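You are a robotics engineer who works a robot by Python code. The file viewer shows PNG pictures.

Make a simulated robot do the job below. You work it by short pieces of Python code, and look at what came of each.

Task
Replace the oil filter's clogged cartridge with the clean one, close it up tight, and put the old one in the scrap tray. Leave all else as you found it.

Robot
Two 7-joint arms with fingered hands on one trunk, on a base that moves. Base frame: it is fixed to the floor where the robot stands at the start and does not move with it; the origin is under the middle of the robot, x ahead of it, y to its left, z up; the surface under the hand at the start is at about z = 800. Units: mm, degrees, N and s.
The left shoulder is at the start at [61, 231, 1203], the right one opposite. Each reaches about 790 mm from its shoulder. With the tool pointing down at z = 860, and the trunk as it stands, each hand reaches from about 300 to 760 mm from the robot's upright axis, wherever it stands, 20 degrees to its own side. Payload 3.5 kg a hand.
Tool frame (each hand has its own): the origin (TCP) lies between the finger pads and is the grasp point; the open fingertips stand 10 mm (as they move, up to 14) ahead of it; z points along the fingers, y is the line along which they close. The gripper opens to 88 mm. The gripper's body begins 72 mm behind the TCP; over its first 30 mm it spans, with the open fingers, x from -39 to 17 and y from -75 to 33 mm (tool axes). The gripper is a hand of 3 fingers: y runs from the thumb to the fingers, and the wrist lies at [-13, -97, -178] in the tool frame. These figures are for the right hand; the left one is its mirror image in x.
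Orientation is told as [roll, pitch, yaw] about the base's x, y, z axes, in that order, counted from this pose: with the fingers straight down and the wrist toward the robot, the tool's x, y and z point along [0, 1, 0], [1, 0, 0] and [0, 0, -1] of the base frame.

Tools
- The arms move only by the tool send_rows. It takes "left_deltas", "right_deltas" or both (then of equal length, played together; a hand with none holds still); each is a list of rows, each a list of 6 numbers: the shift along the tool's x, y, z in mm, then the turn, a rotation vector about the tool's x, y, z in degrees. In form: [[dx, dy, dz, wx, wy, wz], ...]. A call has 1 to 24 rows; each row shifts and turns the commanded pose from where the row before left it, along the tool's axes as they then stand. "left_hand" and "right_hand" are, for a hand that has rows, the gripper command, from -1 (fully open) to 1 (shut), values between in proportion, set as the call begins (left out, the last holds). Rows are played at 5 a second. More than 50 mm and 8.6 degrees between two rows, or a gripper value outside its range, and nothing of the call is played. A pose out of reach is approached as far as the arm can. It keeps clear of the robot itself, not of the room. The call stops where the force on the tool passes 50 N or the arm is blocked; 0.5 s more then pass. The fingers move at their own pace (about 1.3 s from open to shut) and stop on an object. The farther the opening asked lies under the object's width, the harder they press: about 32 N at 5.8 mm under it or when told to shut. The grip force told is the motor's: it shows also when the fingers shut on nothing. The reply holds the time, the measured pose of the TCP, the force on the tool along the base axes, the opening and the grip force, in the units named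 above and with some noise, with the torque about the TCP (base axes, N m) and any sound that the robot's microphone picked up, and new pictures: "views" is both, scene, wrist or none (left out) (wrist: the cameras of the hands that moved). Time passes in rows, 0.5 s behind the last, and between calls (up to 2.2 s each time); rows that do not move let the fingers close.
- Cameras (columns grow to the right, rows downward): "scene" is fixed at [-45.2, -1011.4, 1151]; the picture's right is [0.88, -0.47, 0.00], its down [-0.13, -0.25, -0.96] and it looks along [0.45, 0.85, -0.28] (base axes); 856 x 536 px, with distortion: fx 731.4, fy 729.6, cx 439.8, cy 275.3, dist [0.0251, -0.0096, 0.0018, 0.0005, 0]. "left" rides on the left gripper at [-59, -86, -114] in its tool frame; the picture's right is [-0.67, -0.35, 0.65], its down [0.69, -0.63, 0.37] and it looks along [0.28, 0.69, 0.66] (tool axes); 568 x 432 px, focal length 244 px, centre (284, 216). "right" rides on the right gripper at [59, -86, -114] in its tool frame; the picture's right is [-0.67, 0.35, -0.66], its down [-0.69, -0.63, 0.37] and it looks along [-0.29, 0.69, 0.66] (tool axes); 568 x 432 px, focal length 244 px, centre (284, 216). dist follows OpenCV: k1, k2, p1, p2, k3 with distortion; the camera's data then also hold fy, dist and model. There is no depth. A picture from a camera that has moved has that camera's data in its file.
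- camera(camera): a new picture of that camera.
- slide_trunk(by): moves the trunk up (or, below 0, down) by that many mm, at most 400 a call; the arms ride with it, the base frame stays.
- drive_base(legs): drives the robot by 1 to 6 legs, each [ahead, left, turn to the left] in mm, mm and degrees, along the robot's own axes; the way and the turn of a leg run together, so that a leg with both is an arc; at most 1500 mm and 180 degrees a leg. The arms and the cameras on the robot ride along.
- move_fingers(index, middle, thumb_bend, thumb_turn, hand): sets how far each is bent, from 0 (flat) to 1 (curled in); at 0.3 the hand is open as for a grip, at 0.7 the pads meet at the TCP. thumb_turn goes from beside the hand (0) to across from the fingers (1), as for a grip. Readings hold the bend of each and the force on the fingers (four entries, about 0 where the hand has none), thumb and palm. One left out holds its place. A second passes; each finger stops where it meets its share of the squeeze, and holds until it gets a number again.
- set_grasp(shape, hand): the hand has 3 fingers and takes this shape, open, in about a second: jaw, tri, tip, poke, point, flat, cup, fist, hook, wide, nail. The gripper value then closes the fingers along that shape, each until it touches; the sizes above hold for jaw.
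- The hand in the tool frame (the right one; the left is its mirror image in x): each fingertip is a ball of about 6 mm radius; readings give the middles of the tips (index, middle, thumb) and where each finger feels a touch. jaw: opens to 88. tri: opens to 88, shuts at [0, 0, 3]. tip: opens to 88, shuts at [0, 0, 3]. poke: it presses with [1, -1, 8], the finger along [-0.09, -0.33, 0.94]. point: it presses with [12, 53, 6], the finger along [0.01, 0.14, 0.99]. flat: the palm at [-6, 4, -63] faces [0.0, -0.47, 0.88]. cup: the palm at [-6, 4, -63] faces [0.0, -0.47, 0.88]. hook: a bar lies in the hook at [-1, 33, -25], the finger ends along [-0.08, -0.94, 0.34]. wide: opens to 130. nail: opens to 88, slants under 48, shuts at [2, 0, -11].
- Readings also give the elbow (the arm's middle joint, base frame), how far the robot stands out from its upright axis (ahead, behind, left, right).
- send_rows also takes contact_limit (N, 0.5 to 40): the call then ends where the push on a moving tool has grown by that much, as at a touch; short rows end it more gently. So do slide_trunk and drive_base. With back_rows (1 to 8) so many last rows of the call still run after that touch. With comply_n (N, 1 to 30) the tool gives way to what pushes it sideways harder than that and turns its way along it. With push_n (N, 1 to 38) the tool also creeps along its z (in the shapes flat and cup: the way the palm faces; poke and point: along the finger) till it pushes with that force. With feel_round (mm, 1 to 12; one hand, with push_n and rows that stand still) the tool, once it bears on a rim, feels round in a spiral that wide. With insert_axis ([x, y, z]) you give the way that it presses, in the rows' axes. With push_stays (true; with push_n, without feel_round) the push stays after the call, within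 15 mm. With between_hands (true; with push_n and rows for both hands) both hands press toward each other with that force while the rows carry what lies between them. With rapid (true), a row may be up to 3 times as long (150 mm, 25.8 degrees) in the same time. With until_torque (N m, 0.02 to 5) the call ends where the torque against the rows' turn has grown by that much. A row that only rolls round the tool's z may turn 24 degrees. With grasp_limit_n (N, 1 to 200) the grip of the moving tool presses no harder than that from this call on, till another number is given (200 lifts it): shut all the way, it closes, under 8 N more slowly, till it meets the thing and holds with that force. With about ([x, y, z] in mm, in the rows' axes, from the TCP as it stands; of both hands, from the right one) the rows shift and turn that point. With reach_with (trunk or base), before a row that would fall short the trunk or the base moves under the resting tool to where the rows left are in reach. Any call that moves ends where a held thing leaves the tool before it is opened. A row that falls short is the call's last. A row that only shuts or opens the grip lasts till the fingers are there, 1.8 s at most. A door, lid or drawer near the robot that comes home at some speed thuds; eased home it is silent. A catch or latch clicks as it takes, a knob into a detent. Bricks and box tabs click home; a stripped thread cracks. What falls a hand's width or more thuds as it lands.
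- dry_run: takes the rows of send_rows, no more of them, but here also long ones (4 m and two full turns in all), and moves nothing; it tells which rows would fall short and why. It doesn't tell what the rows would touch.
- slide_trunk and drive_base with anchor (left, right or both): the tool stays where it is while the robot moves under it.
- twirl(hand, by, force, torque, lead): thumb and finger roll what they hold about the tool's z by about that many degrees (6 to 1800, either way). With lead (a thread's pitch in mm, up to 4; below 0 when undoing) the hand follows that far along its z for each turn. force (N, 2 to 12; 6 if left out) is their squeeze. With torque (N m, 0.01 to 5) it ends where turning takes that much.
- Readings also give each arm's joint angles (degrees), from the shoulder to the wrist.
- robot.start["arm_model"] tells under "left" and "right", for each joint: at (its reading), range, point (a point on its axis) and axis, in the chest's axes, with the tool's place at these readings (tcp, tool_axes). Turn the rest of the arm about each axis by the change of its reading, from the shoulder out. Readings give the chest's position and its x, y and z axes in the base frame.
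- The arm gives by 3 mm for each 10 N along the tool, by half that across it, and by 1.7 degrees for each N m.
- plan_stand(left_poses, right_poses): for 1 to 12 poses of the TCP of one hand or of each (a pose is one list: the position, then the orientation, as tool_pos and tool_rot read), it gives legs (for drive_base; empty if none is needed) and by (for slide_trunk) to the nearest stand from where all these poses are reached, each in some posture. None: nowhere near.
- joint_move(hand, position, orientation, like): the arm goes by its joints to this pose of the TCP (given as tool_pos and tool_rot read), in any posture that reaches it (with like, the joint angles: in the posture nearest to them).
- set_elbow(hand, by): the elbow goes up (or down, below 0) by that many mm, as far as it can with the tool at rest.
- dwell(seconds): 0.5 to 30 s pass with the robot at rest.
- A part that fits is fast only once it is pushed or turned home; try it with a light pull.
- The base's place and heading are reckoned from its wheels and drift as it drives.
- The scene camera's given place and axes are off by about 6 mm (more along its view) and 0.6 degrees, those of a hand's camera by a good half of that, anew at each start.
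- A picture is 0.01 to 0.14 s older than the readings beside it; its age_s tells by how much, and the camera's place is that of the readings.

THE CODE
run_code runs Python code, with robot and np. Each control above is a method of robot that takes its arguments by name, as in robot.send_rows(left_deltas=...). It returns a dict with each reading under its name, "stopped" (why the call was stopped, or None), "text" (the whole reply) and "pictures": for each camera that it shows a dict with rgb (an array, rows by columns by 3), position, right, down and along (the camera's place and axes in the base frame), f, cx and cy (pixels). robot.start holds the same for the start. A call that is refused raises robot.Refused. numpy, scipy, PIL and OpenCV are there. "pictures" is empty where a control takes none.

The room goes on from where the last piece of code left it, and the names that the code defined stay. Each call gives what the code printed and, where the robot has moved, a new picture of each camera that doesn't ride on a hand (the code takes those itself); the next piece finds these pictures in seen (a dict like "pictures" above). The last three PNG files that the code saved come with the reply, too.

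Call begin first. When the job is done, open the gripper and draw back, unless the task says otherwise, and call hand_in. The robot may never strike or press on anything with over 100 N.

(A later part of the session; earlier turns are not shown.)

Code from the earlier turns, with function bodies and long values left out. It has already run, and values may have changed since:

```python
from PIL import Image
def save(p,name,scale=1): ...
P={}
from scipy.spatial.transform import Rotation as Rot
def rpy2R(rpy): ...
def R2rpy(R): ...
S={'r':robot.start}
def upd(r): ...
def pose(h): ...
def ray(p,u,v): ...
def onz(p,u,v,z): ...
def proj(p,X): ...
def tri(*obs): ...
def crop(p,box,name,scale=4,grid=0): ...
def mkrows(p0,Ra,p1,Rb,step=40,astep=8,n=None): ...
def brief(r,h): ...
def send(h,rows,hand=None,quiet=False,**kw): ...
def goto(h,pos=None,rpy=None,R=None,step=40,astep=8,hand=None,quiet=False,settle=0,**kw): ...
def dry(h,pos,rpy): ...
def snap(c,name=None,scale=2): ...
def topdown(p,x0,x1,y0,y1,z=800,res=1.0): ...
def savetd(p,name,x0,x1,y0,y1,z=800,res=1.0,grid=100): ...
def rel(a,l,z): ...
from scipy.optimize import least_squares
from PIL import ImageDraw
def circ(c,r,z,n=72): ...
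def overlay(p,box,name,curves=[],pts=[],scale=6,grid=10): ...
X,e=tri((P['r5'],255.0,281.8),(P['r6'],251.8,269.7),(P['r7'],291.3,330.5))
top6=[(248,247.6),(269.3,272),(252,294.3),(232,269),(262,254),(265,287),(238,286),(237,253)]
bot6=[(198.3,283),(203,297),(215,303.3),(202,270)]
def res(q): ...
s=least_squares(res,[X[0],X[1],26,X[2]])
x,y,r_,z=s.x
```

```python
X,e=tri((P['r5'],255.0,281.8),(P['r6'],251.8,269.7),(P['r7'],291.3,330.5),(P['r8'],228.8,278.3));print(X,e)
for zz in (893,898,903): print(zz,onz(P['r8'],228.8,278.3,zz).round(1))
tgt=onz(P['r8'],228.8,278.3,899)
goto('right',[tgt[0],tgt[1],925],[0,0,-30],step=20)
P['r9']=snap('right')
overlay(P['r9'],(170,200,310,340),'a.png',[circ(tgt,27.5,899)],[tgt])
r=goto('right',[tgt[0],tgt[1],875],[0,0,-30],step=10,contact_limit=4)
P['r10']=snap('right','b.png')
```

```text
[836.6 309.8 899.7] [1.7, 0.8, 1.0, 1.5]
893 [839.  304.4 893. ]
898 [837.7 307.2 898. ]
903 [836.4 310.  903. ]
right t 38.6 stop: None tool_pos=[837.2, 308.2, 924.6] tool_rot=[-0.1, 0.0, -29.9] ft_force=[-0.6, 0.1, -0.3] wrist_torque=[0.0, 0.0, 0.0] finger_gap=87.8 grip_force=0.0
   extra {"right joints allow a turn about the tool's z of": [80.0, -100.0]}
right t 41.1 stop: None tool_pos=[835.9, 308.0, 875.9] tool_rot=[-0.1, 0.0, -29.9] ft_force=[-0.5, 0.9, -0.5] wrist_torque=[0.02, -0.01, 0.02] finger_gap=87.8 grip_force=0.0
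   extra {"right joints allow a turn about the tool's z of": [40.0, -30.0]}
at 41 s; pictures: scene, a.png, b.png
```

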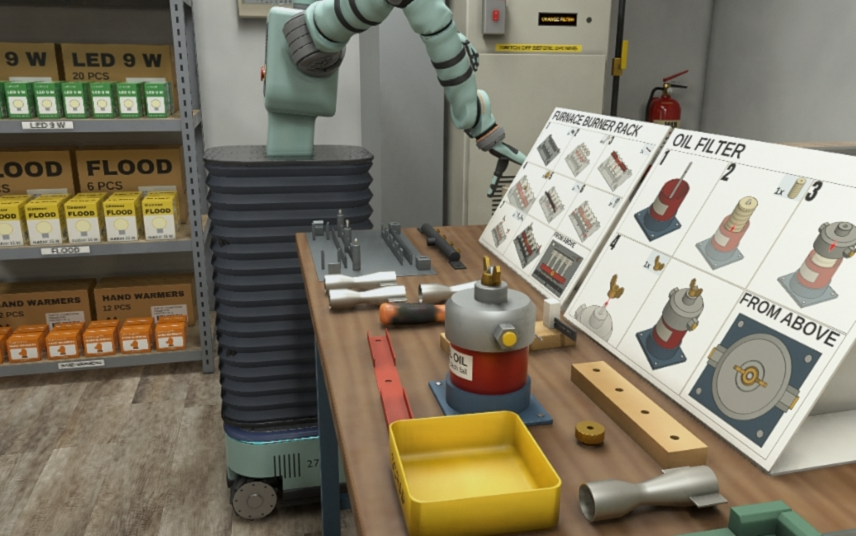

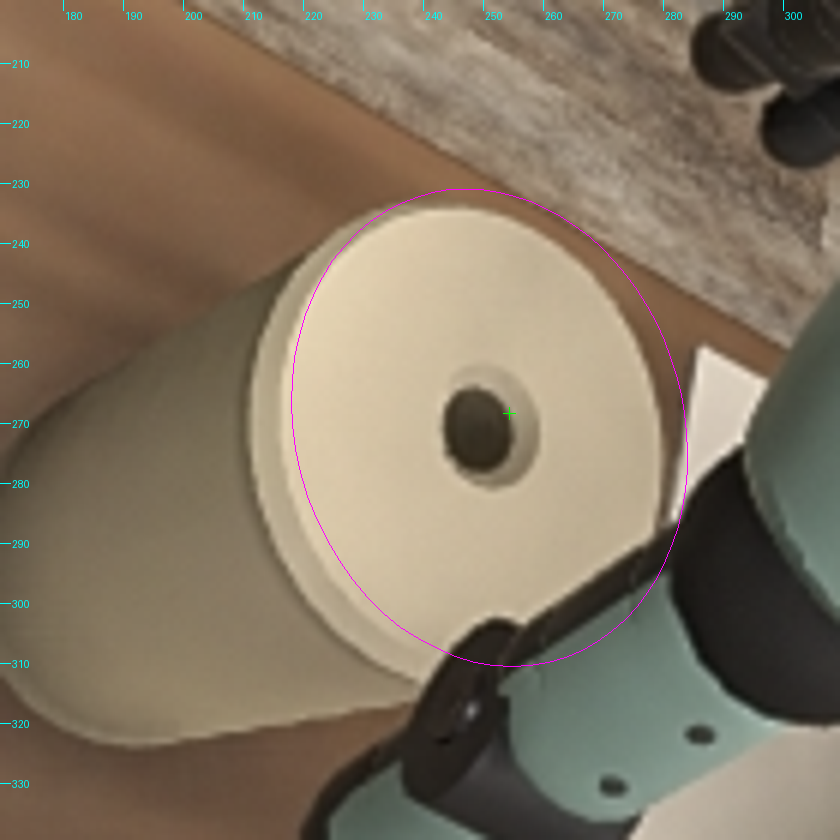

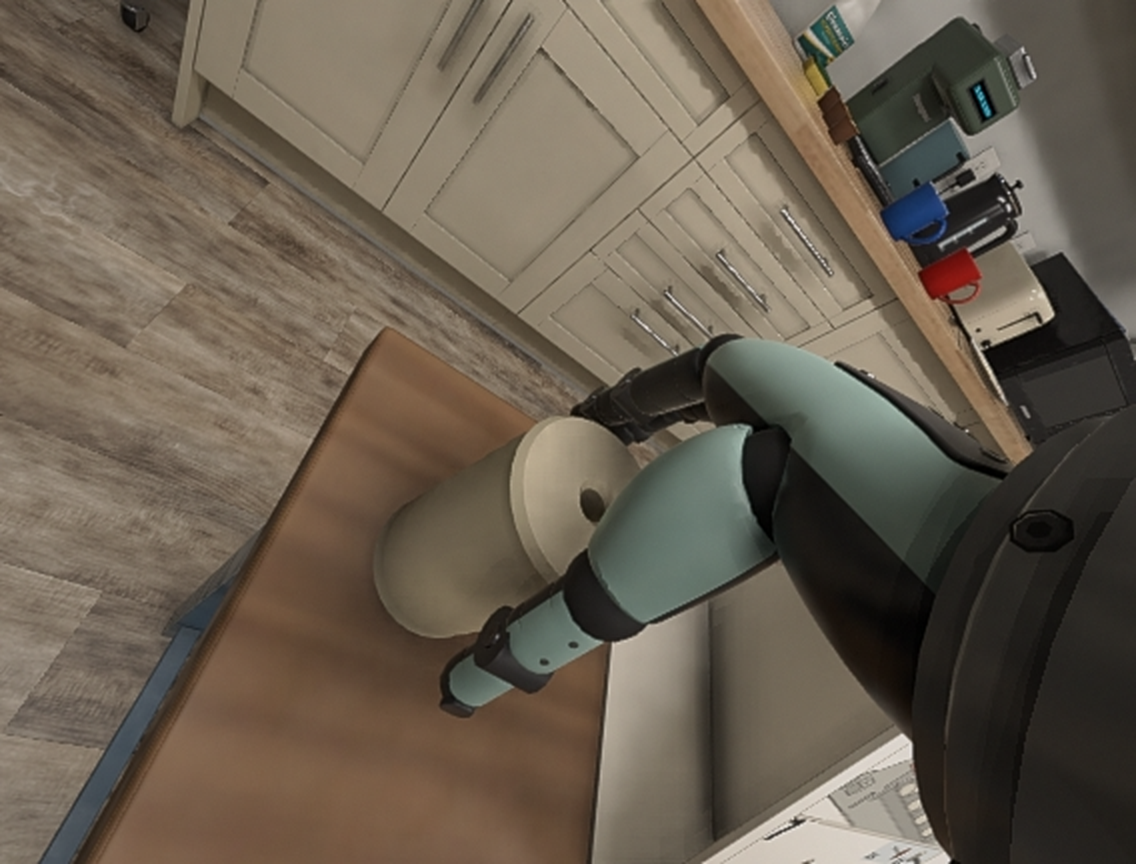

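```python
crop(P['r10'],(240,195,330,300),'a.png',8,10)
print(tri((P['r8'],228.8,278.3),(P['r9'],251.5,270.5),(P['r10'],300,252)))
print(tri((P['r8'],228.8,278.3),(P['r9'],251.5,270.5),(P['r10'],300,252),(P['r7'],291.3,330.5),(P['r6'],251.8,269.7)))
p0,R_=pose('right')
tips=[p0+R_@np.array(t) for t in S['r']['right_fingertips']]
overlay(P['r10'],(200,180,340,370),'b.png',[],tips,5)
```

```text
(array([837. , 307.1, 896.6]), [1.1, 1.2, 0.8])
(array([836.7, 308.2, 898. ]), [1.2, 1.2, 0.9, 0.8, 1.3])
at 41 s; pictures: a.png, b.png
```

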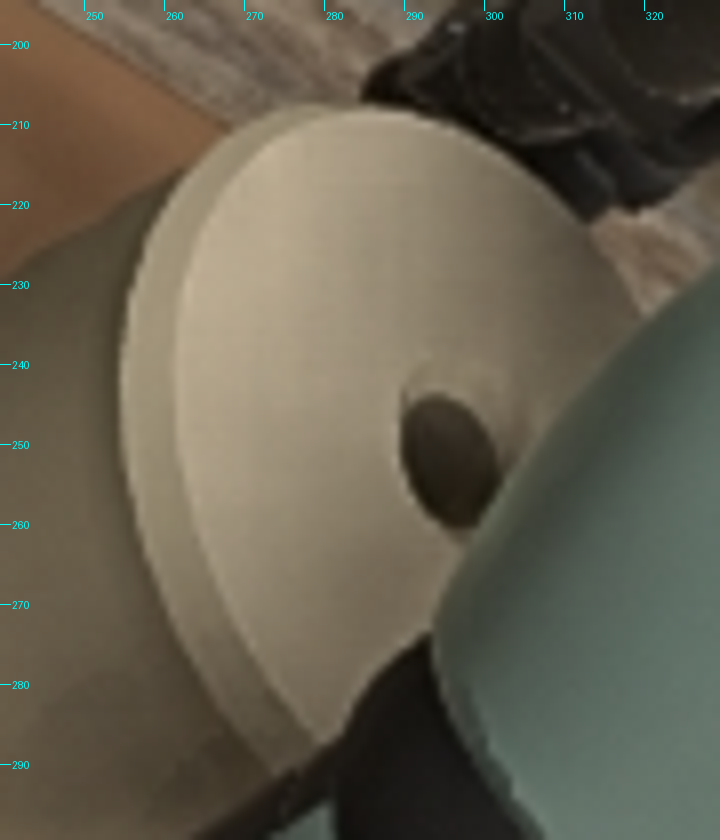

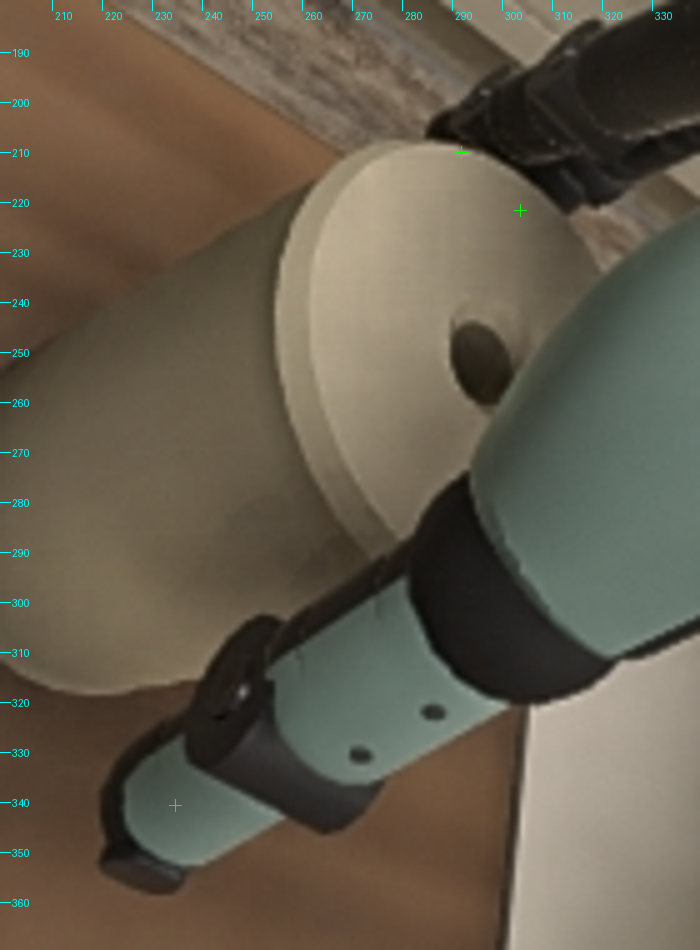

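```python
def fing(h='right'):
    r=S['r']; print({k:r[k] for k in r if k.startswith(h) and any(s in k for s in ['finger','bend','touch','shape'])})
send('right',[[0]*6]*3,hand=1,grasp_limit_n=12);fing()
P['r11']=snap('right','a.png')
send('right',[[0,0,-8,0,0,0]]*4+[[0]*6]*3);fing()
P['r12']=snap('right','b.png')
```

```text
right t 43.2 stop: None tool_pos=[836.3, 308.5, 875.7] tool_rot=[-0.1, 0.0, -29.9] ft_force=[-0.2, -0.1, 0.1] wrist_torque=[-0.01, -0.04, -0.01] finger_gap=49.7 grip_force=12.3
   extra {'left_mean force': [-0.05, 0.26, 0.05], 'right_mean force': [0.17, -0.12, 0.05], 'right_touch': [[4.1, 27.7, 2.4], [-9.4, 28.3, 2.7], [0.4, -27.1, 3.7]], "right joints allow a turn about the tool's z of": [40.0, -30.0]}
{'right_finger_gap': 49.7, 'right_shape': 'jaw', 'right_bend': [0.47, 0.46, 0.48, 1.0], 'right_finger forces': [6.9, 4.2, 0.0, 0.0, 11.1, 0.0], 'right_fingertips': [[4.9, 30.9, 2.7], [-9.4, 32.2, 3.0], [-0.2, -31.4, 2.1]], 'right_touch': [[4.1, 27.7, 2.4], [-9.4, 28.3, 2.7], [0.4, -27.1, 3.7]]}
right t 44.7 stop: None tool_pos=[837.3, 307.1, 907.4] tool_rot=[-0.1, 0.0, -30.1] ft_force=[-0.1, -0.6, -1.6] wrist_torque=[0.01, 0.02, 0.0] finger_gap=49.5 grip_force=12.5
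   extra {'left_mean force': [0.34, -0.41, 0.14], 'right_mean force': [0.09, 0.15, -0.46], 'right_touch': [[4.1, 28.1, 3.2], [-9.0, 27.0, 3.3], [-0.1, -26.5, 3.2]], "right joints allow a turn about the tool's z of": [70.0, -90.0]}
{'right_finger_gap': 49.5, 'right_shape': 'jaw', 'right_bend': [0.47, 0.46, 0.48, 1.0], 'right_finger forces': [6.9, 4.2, 0.1, 0.1, 11.2, 0.0], 'right_fingertips': [[4.9, 30.9, 2.7], [-9.4, 32.2, 3.0], [-0.2, -31.4, 2.1]], 'right_touch': [[4.1, 28.1, 3.2], [-9.0, 27.0, 3.3], [-0.1, -26.5, 3.2]]}
at 45 s; pictures: scene, a.png, b.png
```

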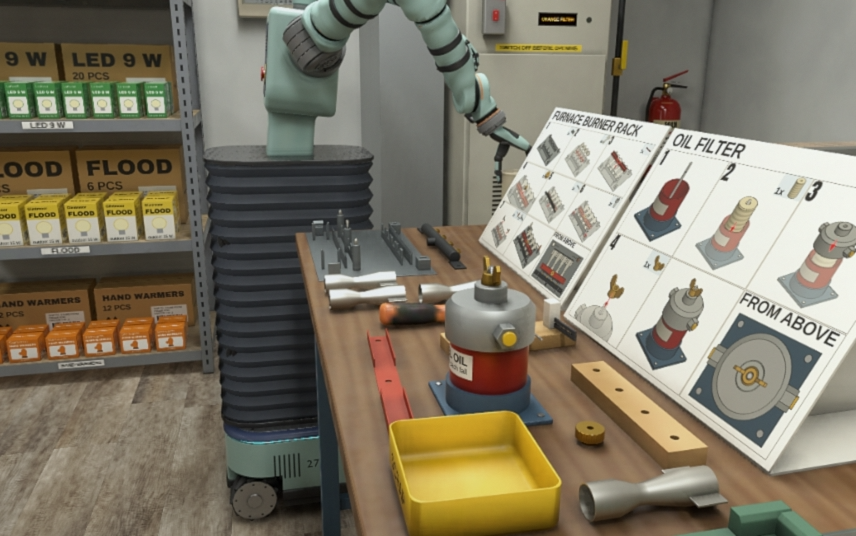

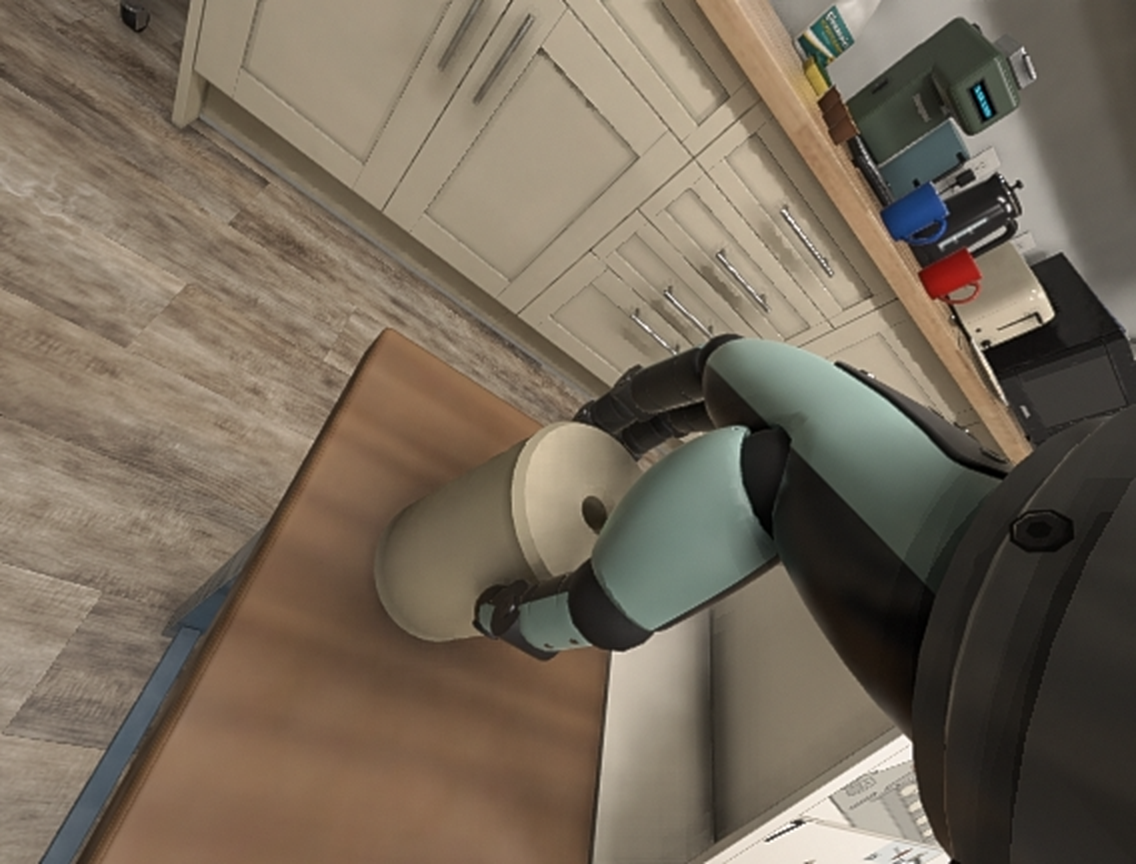

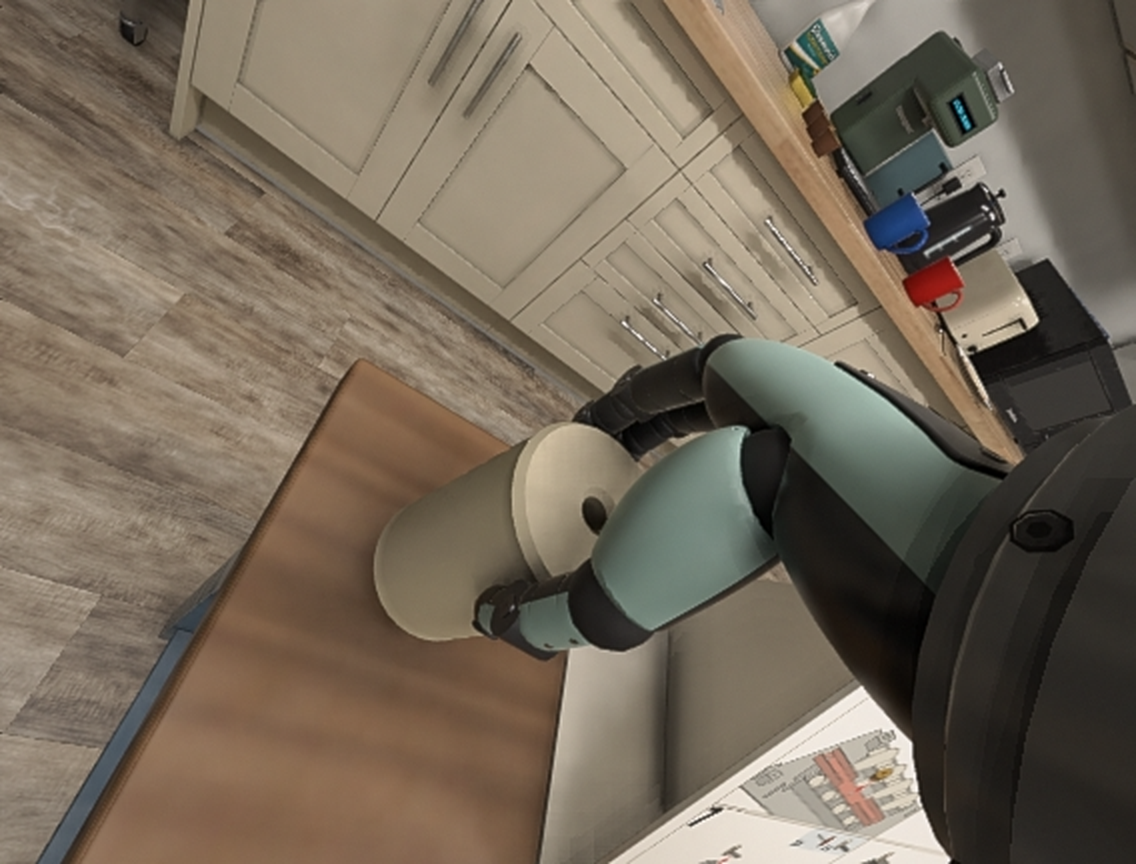

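```python
goto('right',[837,330,1060],[0,0,-30],step=25)
goto('right',rel(400,-300,1090),[0,0,-25],step=25)
print(S['r']['stands out'],S['r']['right_elbow'])
r=upd(robot.drive_base(legs=[[-410,0,0],[0,-1100,0]]))
brief(r,'right');print(r['robot x, y, heading'],r['stands out'],r['left_tool_pos'])
P['r13']=snap('right','a.png');P['l13']=snap('left','b.png')
```

```text
right t 46.6 stop: None tool_pos=[835.6, 332.1, 1061.5] tool_rot=[-0.1, -0.1, -29.9] ft_force=[1.1, 0.6, -0.7] wrist_torque=[0.01, 0.05, -0.03] finger_gap=49.4 grip_force=12.2
   extra {'right_touch': [[4.3, 27.7, 3.4], [-9.1, 27.5, 2.6], [0.2, -26.8, 2.3]], "right joints allow a turn about the tool's z of": [80.0, -110.0]}
right t 48.0 stop: None tool_pos=[841.6, 432.1, 1089.9] tool_rot=[-0.1, -0.1, -25.1] ft_force=[-0.7, 0.0, -1.2] wrist_torque=[0.0, 0.02, -0.03] finger_gap=49.3 grip_force=12.3
   extra {'right_touch': [[3.6, 28.0, 3.1], [-9.6, 27.9, 3.1], [0.0, -26.9, 3.3]], "right joints allow a turn about the tool's z of": [60.0, -80.0]}
[518.0, 255.0, 492.0, 532.0] [503.9, 355.9, 1385.2]
right t 55.5 stop: None tool_pos=[158.4, -546.1, 1088.9] tool_rot=[0.3, 0.0, -25.9] ft_force=[-0.2, -0.2, -0.3] wrist_torque=[0.04, 0.0, 0.01] finger_gap=49.4 grip_force=11.9
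   extra {'right_touch': [[4.6, 28.4, 3.6], [-7.5, 27.7, 3.0], [-0.7, -27.3, 3.7]]}
[-156.1, -148.1, -14.7] [517.0, 257.0, 489.0, 536.0] [319.5, -119.8, 1128.8]
at 56 s; pictures: scene, a.png, b.png
```

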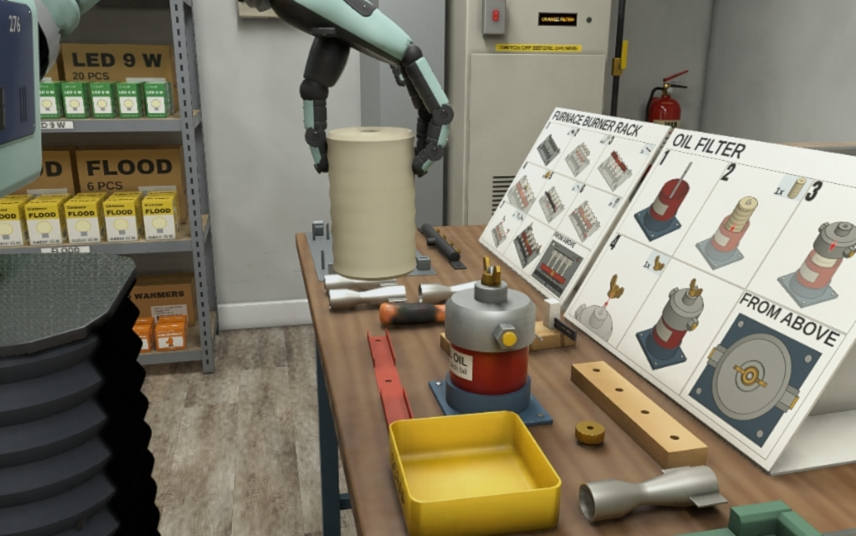

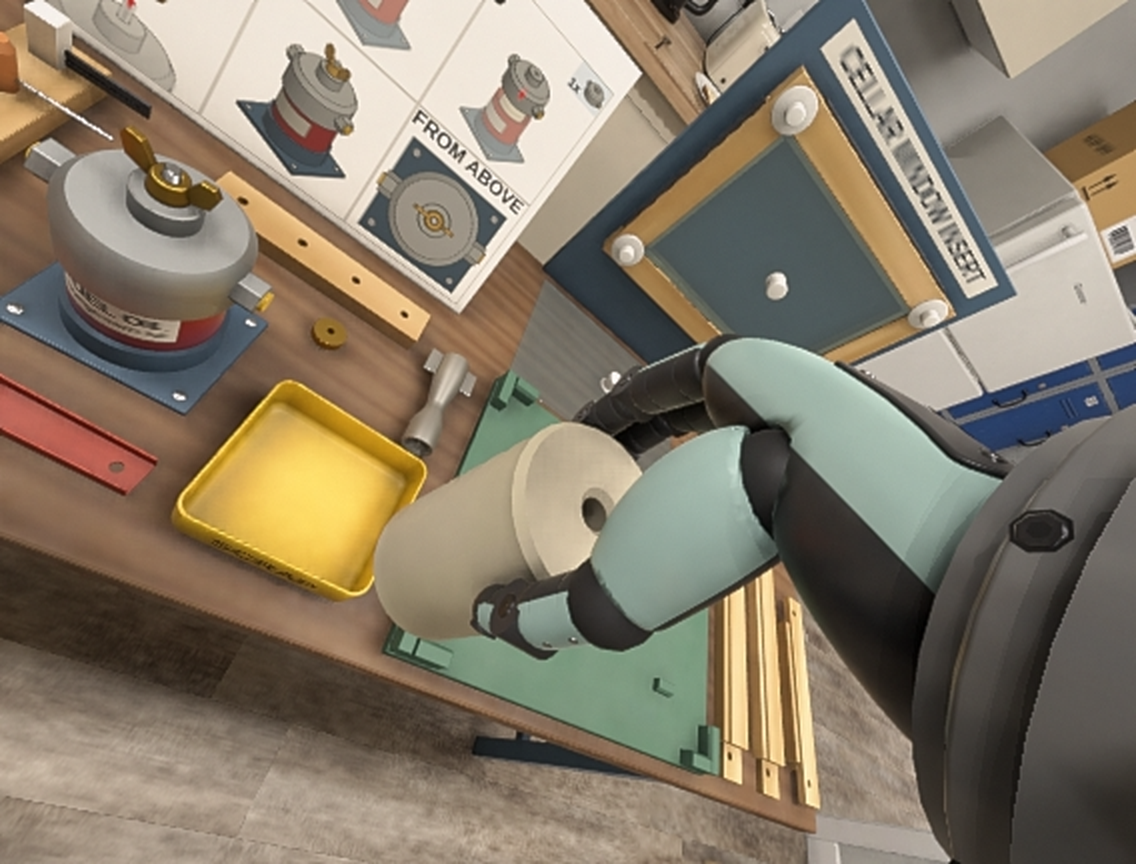

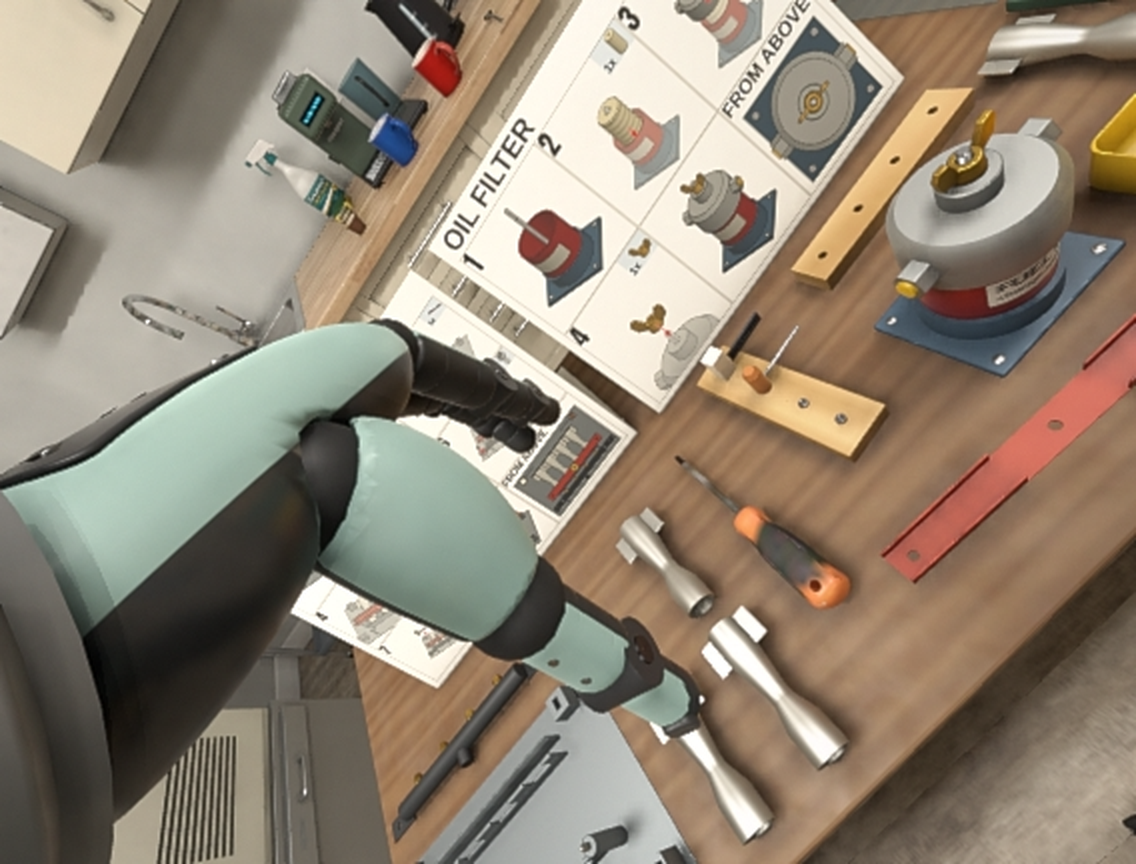

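```python
print('rod top',tri((P['r13'],87,88),(P['l13'],481,78.5)))
print('screw FL',tri((P['r13'],7,155),(P['l13'],499.5,179.7)),onz(P['r13'],7,155,804),onz(P['l13'],499.5,179.7,804))
print('screw FR',tri((P['r13'],89.5,198),(P['l13'],550,123.5)))
savetd(P['l13'],'a.png',120,700,-650,150,res=0.7,grid=50)
crop(P['r13'],(0,40,150,220),'b.png',6,10)
crop(P['l13'],(430,40,568,200),'c.png',6,10)
```

```text
rod top (array([ 340.1, -398.9,  956.2]), [2.2, 2.2])
screw FL (array([ 311.3, -342.3,  817.2]), [1.6, 1.6]) [ 316.5916439  -338.00896251  804.        ] [ 315.81137775 -349.35193247  804.        ]
screw FR (array([ 287.3, -432.6,  822.7]), [1.3, 1.3])
at 56 s; pictures: a.png, b.png, c.png
```

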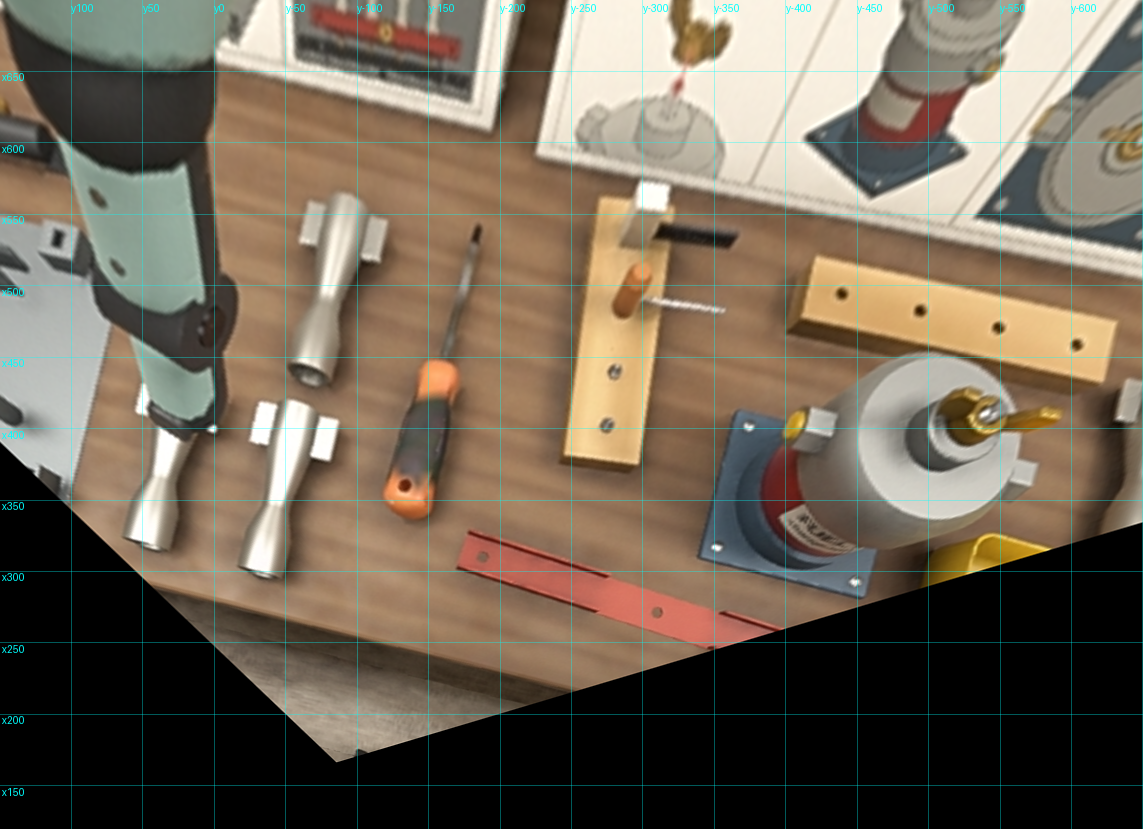

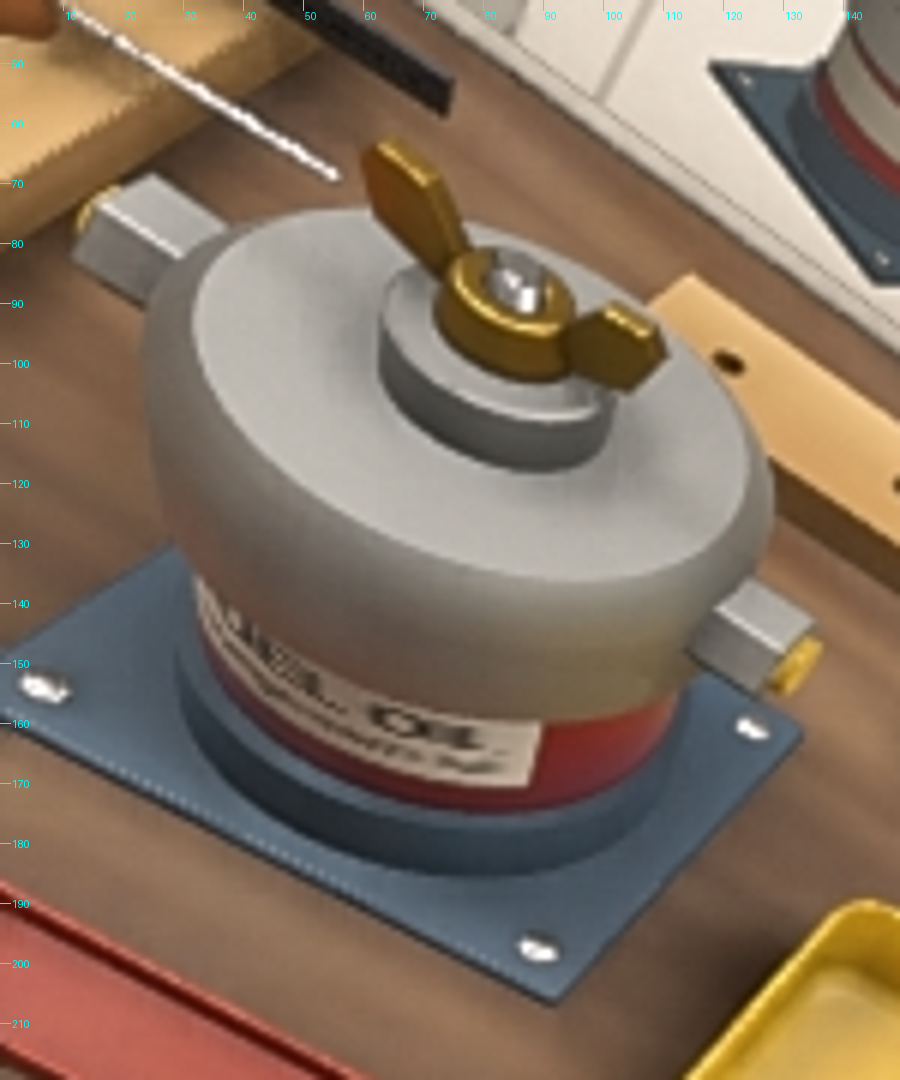

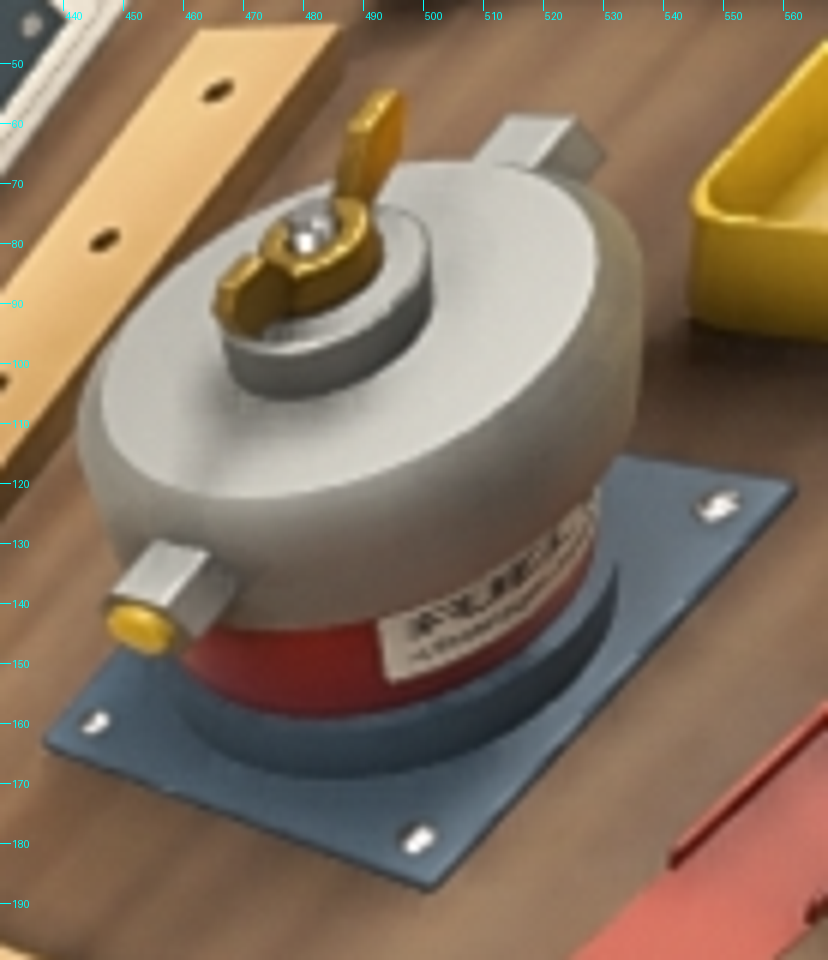

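```python
r=upd(robot.drive_base(legs=[[50,-20,0]]))
brief(r,'right');print(r['robot x, y, heading'],r['stands out'],r['left_tool_pos'])
hd=r['robot x, y, heading'][2]
goto('left',rel(420,330,1120),[0,0,hd])
def drypath(h,wps):
    p0,Ra=pose(h);rows=[]
    for pos,rpy in wps:
        Rb=rpy2R(rpy);rows+=mkrows(p0,Ra,pos,Rb,step=400,astep=30);p0,Ra=np.array(pos,float),Rb
    r=robot.dry_run(**{h+'_deltas':rows}); print(len(rows),r['text'].split('\n')[0]); return r
drypath('right',[([340,-399,1080],[0,0,hd]),([430,-210,1080],[0,0,hd+15]),([430,-210,880],[0,0,hd+15])])
for a in (90,110,130):
  drypath('right',[([340,-399,1080],[0,0,hd]),([340,-399,950],[0,0,hd]),([340,-399,950],[0,0,hd+a])])
  drypath('right',[([340,-399,1080],[0,0,hd]),([340,-399,950],[0,0,hd]),([340,-399,950],[0,0,hd-a])])
```

```text
right t 57.1 stop: None tool_pos=[206.8, -579.8, 1089.0] tool_rot=[0.3, 0.1, -25.9] ft_force=[-1.0, -0.2, -0.7] wrist_torque=[0.03, -0.04, -0.01] finger_gap=49.4 grip_force=11.6
   extra {'right_touch': [[3.8, 27.8, 3.4], [-8.0, 28.5, 3.5], [0.7, -26.5, 2.7]]}
[-112.8, -185.2, -14.7] [521.0, 262.0, 490.0, 535.0] [367.3, -153.0, 1127.3]
left t 59.1 stop: None tool_pos=[372.3, 28.9, 1122.2] tool_rot=[0.0, -0.2, -14.9] ft_force=[-0.6, 0.5, 0.2] wrist_torque=[0.02, -0.01, 0.02] finger_gap=87.5 grip_force=0.0
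   extra {'right_touch': [[4.6, 28.2, 2.9], [-8.0, 28.1, 2.8], [-0.3, -26.6, 2.2]], "left joints allow a turn about the tool's z of": [70.0, -80.0]}
3 right hand would fall short: row 1, 2, 3 (row 1: joint 1, 2 at its end (1 is at the shoulder); short by 68.0 mm and 3.0 degrees; another posture of the arm reaches the last pose; with reach_with the robot looks for a place from which the rows are in reach)
5 right hand would fall short: row 1, 2, 3, 4, 5 (row 1: joint 1, 2 at its end (1 is at the shoulder); short by 68.0 mm and 3.0 degrees; another posture of the arm reaches the last pose; with reach_with the robot looks for a place from which the rows are in reach)
5 right hand would fall short: row 1, 2, 3, 4, 5 (row 1: joint 1, 2 at its end (1 is at the shoulder); short by 68.0 mm and 3.0 degrees; another posture of the arm reaches the last pose; with reach_with the robot looks for a place from which the rows are in reach)
6 right hand would fall short: row 1, 2, 3, 4, 5, 6 (row 1: joint 1, 2 at its end (1 is at the shoulder); short by 68.0 mm and 3.0 degrees; another posture of the arm reaches the last pose; with reach_with the robot looks for a place from which the rows are in reach)
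6 right hand would fall short: row 1, 2, 3, 4, 5, 6 (row 1: joint 1, 2 at its end (1 is at the shoulder); short by 68.0 mm and 3.0 degrees; another posture of the arm reaches the last pose; with reach_with the robot looks for a place from which the rows are in reach)
7 right hand would fall short: row 1, 2, 3, 4, 5, 6, 7 (row 1: joint 1, 2 at its end (1 is at the shoulder); short by 68.0 mm and 3.0 degrees; another posture of the arm reaches the last pose; with reach_with the robot looks for a place from which the rows are in reach)
7 right hand would fall short: row 1, 2, 3, 4, 5, 6, 7 (row 1: joint 1, 2 at its end (1 is at the shoulder); short by 68.0 mm and 3.0 degrees; another posture of the arm reaches the last pose; with reach_with the robot looks for a place from which the rows are in reach)
at 59 s; pictures: scene
```

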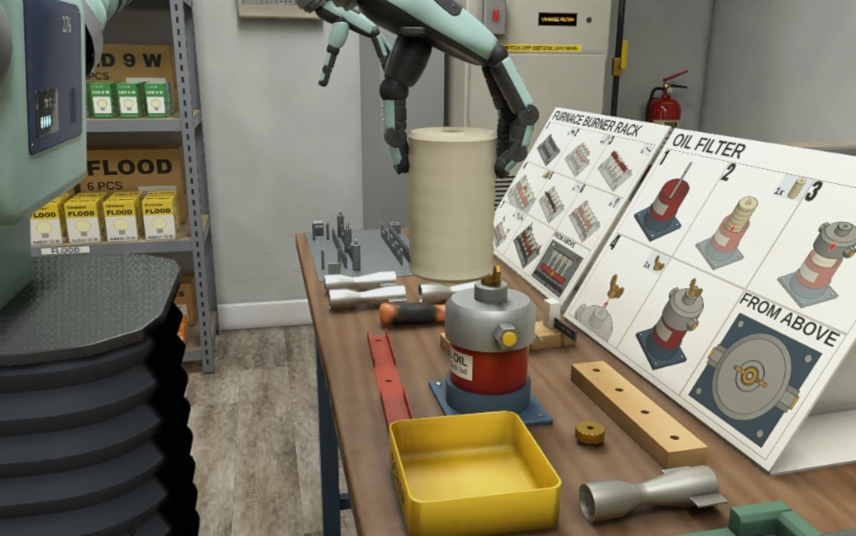

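```python
AM=robot.start['arm_model']
def fk(h,q,r=None):
    r=r or S['r'];m=AM[h]
    Rt=np.eye(3);t=np.zeros(3);pts=[]
    for i in range(7):
        a=np.array(m['axis'][i]);a/=np.linalg.norm(a);p=np.array(m['point'][i])
        pts.append(Rt@p+t)
        Ri=Rot.from_rotvec(a*np.radians(q[i]-m['at'][i])).as_matrix()
        t=Rt@(p-Ri@p)+t;Rt=Rt@Ri
    C=np.array(r['chest axes']).T;c=np.array(r['chest position'])
    return C@(Rt@np.array(m['tcp'])+t)+c, C@Rt@np.array(m['tool_axes']).T, [C@p+c for p in pts]
for h in ('right','left'):
    q=S['r'][h+'_joint angles'];p,R_,pts=fk(h,q);print(h,q,p.round(),R2rpy(R_).round(1),S['r'][h+'_tool_pos'],S['r'][h+'_elbow'],pts[3].round())
def ik(h,pos,R,q0,w=0.02,elz=None):
    lo,hi=np.array(AM[h]['range']).T
    def f(q):
        p,Rq,pts=fk(h,q)
        e=list(p-pos)+list(3*Rot.from_matrix(R.T@Rq).as_rotvec(degrees=True))+list(w*(q-q0))
        if elz is not None: e.append(0.2*(pts[3][2]-elz))
        return e
    s=least_squares(f,np.clip(q0,lo+1e-3,hi-1e-3),bounds=(lo,hi))
    return s.x,np.linalg.norm(s.fun[:6])
q0=np.array(robot.start['right_joint angles'])
for elz in (1000,1080,1160,1240):
    print('elz',elz)
    for a in (-120,-90,-45,0,45,90,120):
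        q,e=ik('right',np.array([340,-399,950]),rpy2R([0,0,hd+a]),q0,elz=elz);print(a,q.round(),round(e,1),fk('right',q)[2][3].round())
```

```text
right [-0.1, 133.2, 11.2, 134.0, 98.5, -55.1, 92.7] [ 201. -573. 1092.] [  0.1  -0.1 -25.9] [202.3, -576.7, 1089.8] [-134.0, -646.3, 1382.7] [-136. -644. 1383.]
left [-45.9, 112.6, 66.9, 124.0, 107.2, -73.7, 69.8] [ 371.   32. 1123.] [  0.   -0.3 -14.9] [372.3, 28.9, 1122.2] [103.9, 293.2, 1294.7] [ 103.  296. 1293.]
elz 1000
-120 [ 117.  -23.  147.   51. -106. -117.  165.] 21.4 [ 161. -283. 1208.]
-90 [  48.  -23.    2.   84.   12. -164.  154.] 31.7 [  85. -327.  978.]
-45 [  61.   29.  -49.  105.   98. -161.  172.] 19.3 [ 116. -564. 1045.]
0 [  48.   30.  -36.  115.   68. -127.  101.] 0.0 [  71. -578. 1000.]
45 [  45.   34.  -27.  110.   81. -100.   39.] 0.0 [  49. -602. 1000.]
90 [  49.   26.  -17.   91.  112. -119.   -5.] 0.0 [  80. -567. 1000.]
120 [  55.   14.   -7.   76.  140. -164.   -2.] 0.5 [ 117. -511. 1008.]
elz 1080
-120 [ 118.  -23.  147.   53. -105. -117.  164.] 20.6 [ 160. -282. 1211.]
-90 [  49.  -23.    3.   83.   12. -164.  154.] 32.0 [  89. -327.  982.]
-45 [  74.   36.  -65.  104.  101. -144.  172.] 12.2 [ 137. -581. 1114.]
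0 [  62.   44.  -54.  116.   73. -112.  109.] 0.0 [  89. -624. 1080.]
45 [ 57.  50. -47. 111.  82. -78.  42.] 0.0 [  56. -653. 1080.]
90 [ 60.  45. -43.  92. 118. -88. -16.] 0.0 [  80. -633. 1080.]
120 [  64.   36.  -42.   76.  136. -114.  -36.] 0.0 [ 115. -594. 1079.]
elz 1160
-120 [ 118.  -23.  147.   53. -105. -116.  163.] 20.2 [ 160. -281. 1213.]
-90 [  51.  -23.    4.   81.   12. -164.  154.] 32.7 [  94. -327.  986.]
-45 [  87.   39.  -80.  104.  103. -129.  172.] 5.2 [ 151. -578. 1175.]
0 [ 78.  51. -74. 116.  74. -96. 115.] 0.0 [ 104. -636. 1160.]
45 [ 73.  59. -70. 111.  82. -59.  45.] 0.0 [  67. -667. 1159.]
90 [ 76.  55. -70.  93. 128. -66. -28.] 0.0 [  88. -651. 1159.]
120 [ 80.  46. -72.  77. 149. -90. -53.] 0.1 [ 122. -616. 1159.]
elz 1240
-120 [ 119.  -23.  147.   54. -105. -115.  162.] 20.2 [ 159. -281. 1215.]
-90 [  52.  -23.    6.   79.   12. -164.  154.] 34.1 [  99. -327.  991.]
-45 [ 101.   39.  -97.  104.  103. -112.  171.] 0.0 [ 159. -557. 1240.]
0 [ 97.  52. -97. 116.  73. -80. 121.] 0.0 [ 117. -619. 1239.]
45 [ 94.  61. -97. 111.  78. -40.  50.] 0.0 [  82. -653. 1239.]
90 [  96.   56. -100.   93.  147.  -47.  -46.] 0.1 [ 102. -635. 1239.]
120 [ 95.  48. -98.  78. 164. -75. -69.] 1.4 [ 131. -604. 1224.]
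at 59 s; pictures: none, as the robot has not moved
```

```python
r=upd(robot.set_elbow(hand='right',by=-270));brief(r,'right');print(r['right_joint angles'],r['right_elbow'],r['stands out'])
drypath('right',[([340,-399,1080],[0,0,hd]),([430,-210,1080],[0,0,hd+25]),([430,-210,880],[0,0,hd+25])])
for a in (60,90,110,130):
  drypath('right',[([340,-399,1080],[0,0,hd]),([340,-399,950],[0,0,hd]),([340,-399,950],[0,0,hd+a])])
  drypath('right',[([340,-399,1080],[0,0,hd]),([340,-399,950],[0,0,hd]),([340,-399,950],[0,0,hd-a])])
```

```text
right t 60.7 stop: None tool_pos=[202.3, -577.2, 1090.0] tool_rot=[0.2, 0.0, -25.9] ft_force=[-0.4, -0.5, -0.3] wrist_torque=[-0.04, 0.02, 0.05] finger_gap=47.7 grip_force=11.8
   extra {'right_touch': [[4.4, 28.3, 3.0], [-8.4, 27.8, 2.8], [0.4, -27.3, 1.2]], 'right hand out of reach, approached as far as the arm can': 'row 1'}
[-57.3, 116.9, 75.0, 131.3, 98.4, -80.3, 96.5] [-133.5, -699.7, 1299.7] [479.0, 263.0, 589.0, 581.0]
3 right hand would fall short: row 1, 2, 3 (row 1: joint 1, 2 at its end (1 is at the shoulder); short by 68.0 mm and 3.0 degrees; another posture of the arm reaches the last pose; with reach_with the robot looks for a place from which the rows are in reach)
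5 right hand would fall short: row 1, 2, 3, 4, 5 (row 1: joint 1, 2 at its end (1 is at the shoulder); short by 68.0 mm and 3.0 degrees; another posture of the arm reaches the last pose; with reach_with the robot looks for a place from which the rows are in reach)
5 right hand would fall short: row 1, 2, 3, 4, 5 (row 1: joint 1, 2 at its end (1 is at the shoulder); short by 68.0 mm and 3.0 degrees; another posture of the arm reaches the last pose; with reach_with the robot looks for a place from which the rows are in reach)
5 right hand would fall short: row 1, 2, 3, 4, 5 (row 1: joint 1, 2 at its end (1 is at the shoulder); short by 68.0 mm and 3.0 degrees; another posture of the arm reaches the last pose; with reach_with the robot looks for a place from which the rows are in reach)
5 right hand would fall short: row 1, 2, 3, 4, 5 (row 1: joint 1, 2 at its end (1 is at the shoulder); short by 68.0 mm and 3.0 degrees; another posture of the arm reaches the last pose; with reach_with the robot looks for a place from which the rows are in reach)
6 right hand would fall short: row 1, 2, 3, 4, 5, 6 (row 1: joint 1, 2 at its end (1 is at the shoulder); short by 68.0 mm and 3.0 degrees; another posture of the arm reaches the last pose; with reach_with the robot looks for a place from which the rows are in reach)
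6 right hand would fall short: row 1, 2, 3, 4, 5, 6 (row 1: joint 1, 2 at its end (1 is at the shoulder); short by 68.0 mm and 3.0 degrees; another posture of the arm reaches the last pose; with reach_with the robot looks for a place from which the rows are in reach)
7 right hand would fall short: row 1, 2, 3, 4, 5, 6, 7 (row 1: joint 1, 2 at its end (1 is at the shoulder); short by 68.0 mm and 3.0 degrees; another posture of the arm reaches the last pose; with reach_with the robot looks for a place from which the rows are in reach)
7 right hand would fall short: row 1, 2, 3, 4, 5, 6, 7 (row 1: joint 1, 2 at its end (1 is at the shoulder); short by 68.0 mm and 3.0 degrees; another posture of the arm reaches the last pose; with reach_with the robot looks for a place from which the rows are in reach)
at 61 s; pictures: scene
```

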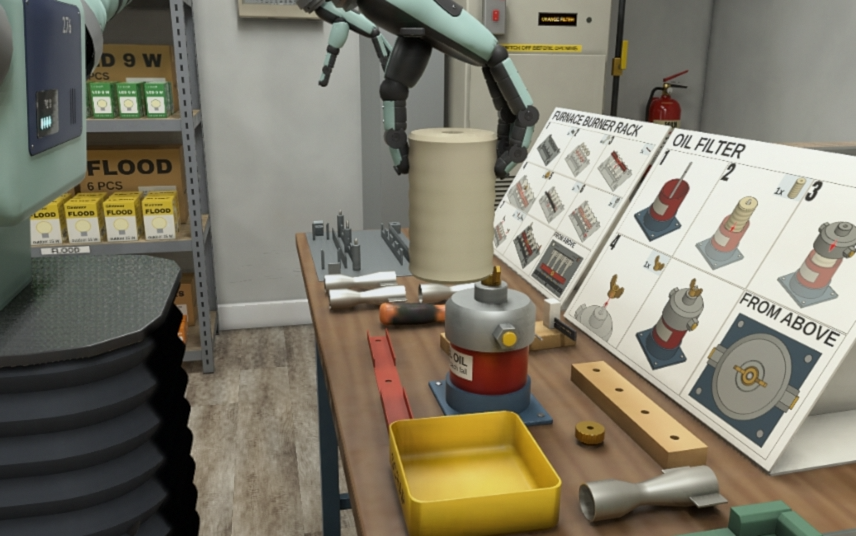

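```python
tp=rel(470,-330,1140);tr=[0,0,hd-5]
print(tp)
qc=np.array(S['r']['right_joint angles'])
for elz in (1150,1200,1250,1300):
    q,e=ik('right',tp,rpy2R(tr),np.array([70,60,-60,120,80,-80,100.]),elz=elz);print(elz,q.round(),round(e,1),fk('right',q)[2][3].round())
q,e=ik('right',tp,rpy2R(tr),np.array([70,60,-60,120,80,-80,100.]),elz=1250)
for s in np.linspace(0,1,9):
    p,Rq,pts=fk('right',qc+(q-qc)*s);print(p.round(),R2rpy(Rq).round(),pts[3].round())
```

```text
[ 257.77572209 -623.46459237 1140.        ]
1150 [  48.   73.   -5.  117.  112. -125.   88.] 0.0 [ -41. -717. 1150.]
1200 [  53.   85.  -17.  117.  109. -108.   82.] 0.0 [ -70. -724. 1200.]
1250 [ 67.  94. -38. 118. 108. -93.  78.] 0.0 [ -91. -719. 1250.]
1300 [107. 100. -85. 119. 106. -79.  74.] 0.0 [-105. -706. 1299.]
[ 201. -574. 1093.] [  0.  -0. -26.] [-133. -697. 1300.]
[ 199. -605. 1107.] [ -1.  -2. -29.] [-149. -698. 1299.]
[ 196. -630. 1117.] [ -1.  -3. -31.] [-162. -700. 1291.]
[ 196. -648. 1123.] [ -0.  -3. -33.] [-168. -705. 1279.]
[ 201. -658. 1126.] [  1.  -3. -33.] [-166. -710. 1265.]
[ 210. -659. 1127.] [  2.  -2. -31.] [-156. -716. 1253.]
[ 224. -653. 1128.] [  3.  -1. -28.] [-139. -720. 1244.]
[ 241. -640. 1132.] [  2.  -1. -24.] [-116. -721. 1243.]
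[ 258. -623. 1140.] [ -0.  -0. -20.] [ -91. -719. 1250.]
at 61 s; pictures: none, as the robot has not moved
```

```python
r=upd(robot.joint_move(hand='right',position=[float(v) for v in tp],orientation=tr,like=[53,85,-17,117,109,-108,82]));brief(r,'right');print(r['right_joint angles'],r['right_elbow'])
drypath('right',[([340,-399,1080],[0,0,hd]),([430,-210,1080],[0,0,hd+25]),([430,-210,880],[0,0,hd+25])])
for a in (60,90,110,130):
  drypath('right',[([340,-399,1080],[0,0,hd]),([340,-399,950],[0,0,hd]),([340,-399,950],[0,0,hd+a])])
  drypath('right',[([340,-399,1080],[0,0,hd]),([340,-399,950],[0,0,hd]),([340,-399,950],[0,0,hd-a])])
```

```text
right t 64.7 stop: None tool_pos=[258.4, -623.6, 1140.5] tool_rot=[-0.2, 0.2, -19.9] ft_force=[0.0, 0.4, -0.8] wrist_torque=[0.02, 0.0, -0.03] finger_gap=47.3 grip_force=12.3
   extra {'right_touch': [[4.5, 28.3, 3.5], [-8.1, 29.5, 2.8], [0.2, -26.7, 2.2]]}
[55.2, 86.9, -20.6, 117.9, 109.9, -105.6, 82.5] [-76.8, -725.8, 1207.9]
3 every row is in reach
5 every row is in reach
5 every row is in reach
5 every row is in reach
5 every row is in reach
6 every row is in reach
6 right hand would fall short: row 6 (row 6: the arm would meet the robot's body; short by 0.0 mm and 18.0 degrees; another posture of the arm reaches the last pose; with reach_with the robot looks for a place from which the rows are in reach)
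7 every row is in reach
7 right hand would fall short: row 6, 7 (row 6: the arm would meet the robot's body; short by 0.0 mm and 12.0 degrees; another posture of the arm reaches the last pose; with reach_with the robot looks for a place from which the rows are in reach)
at 65 s; pictures: scene
```

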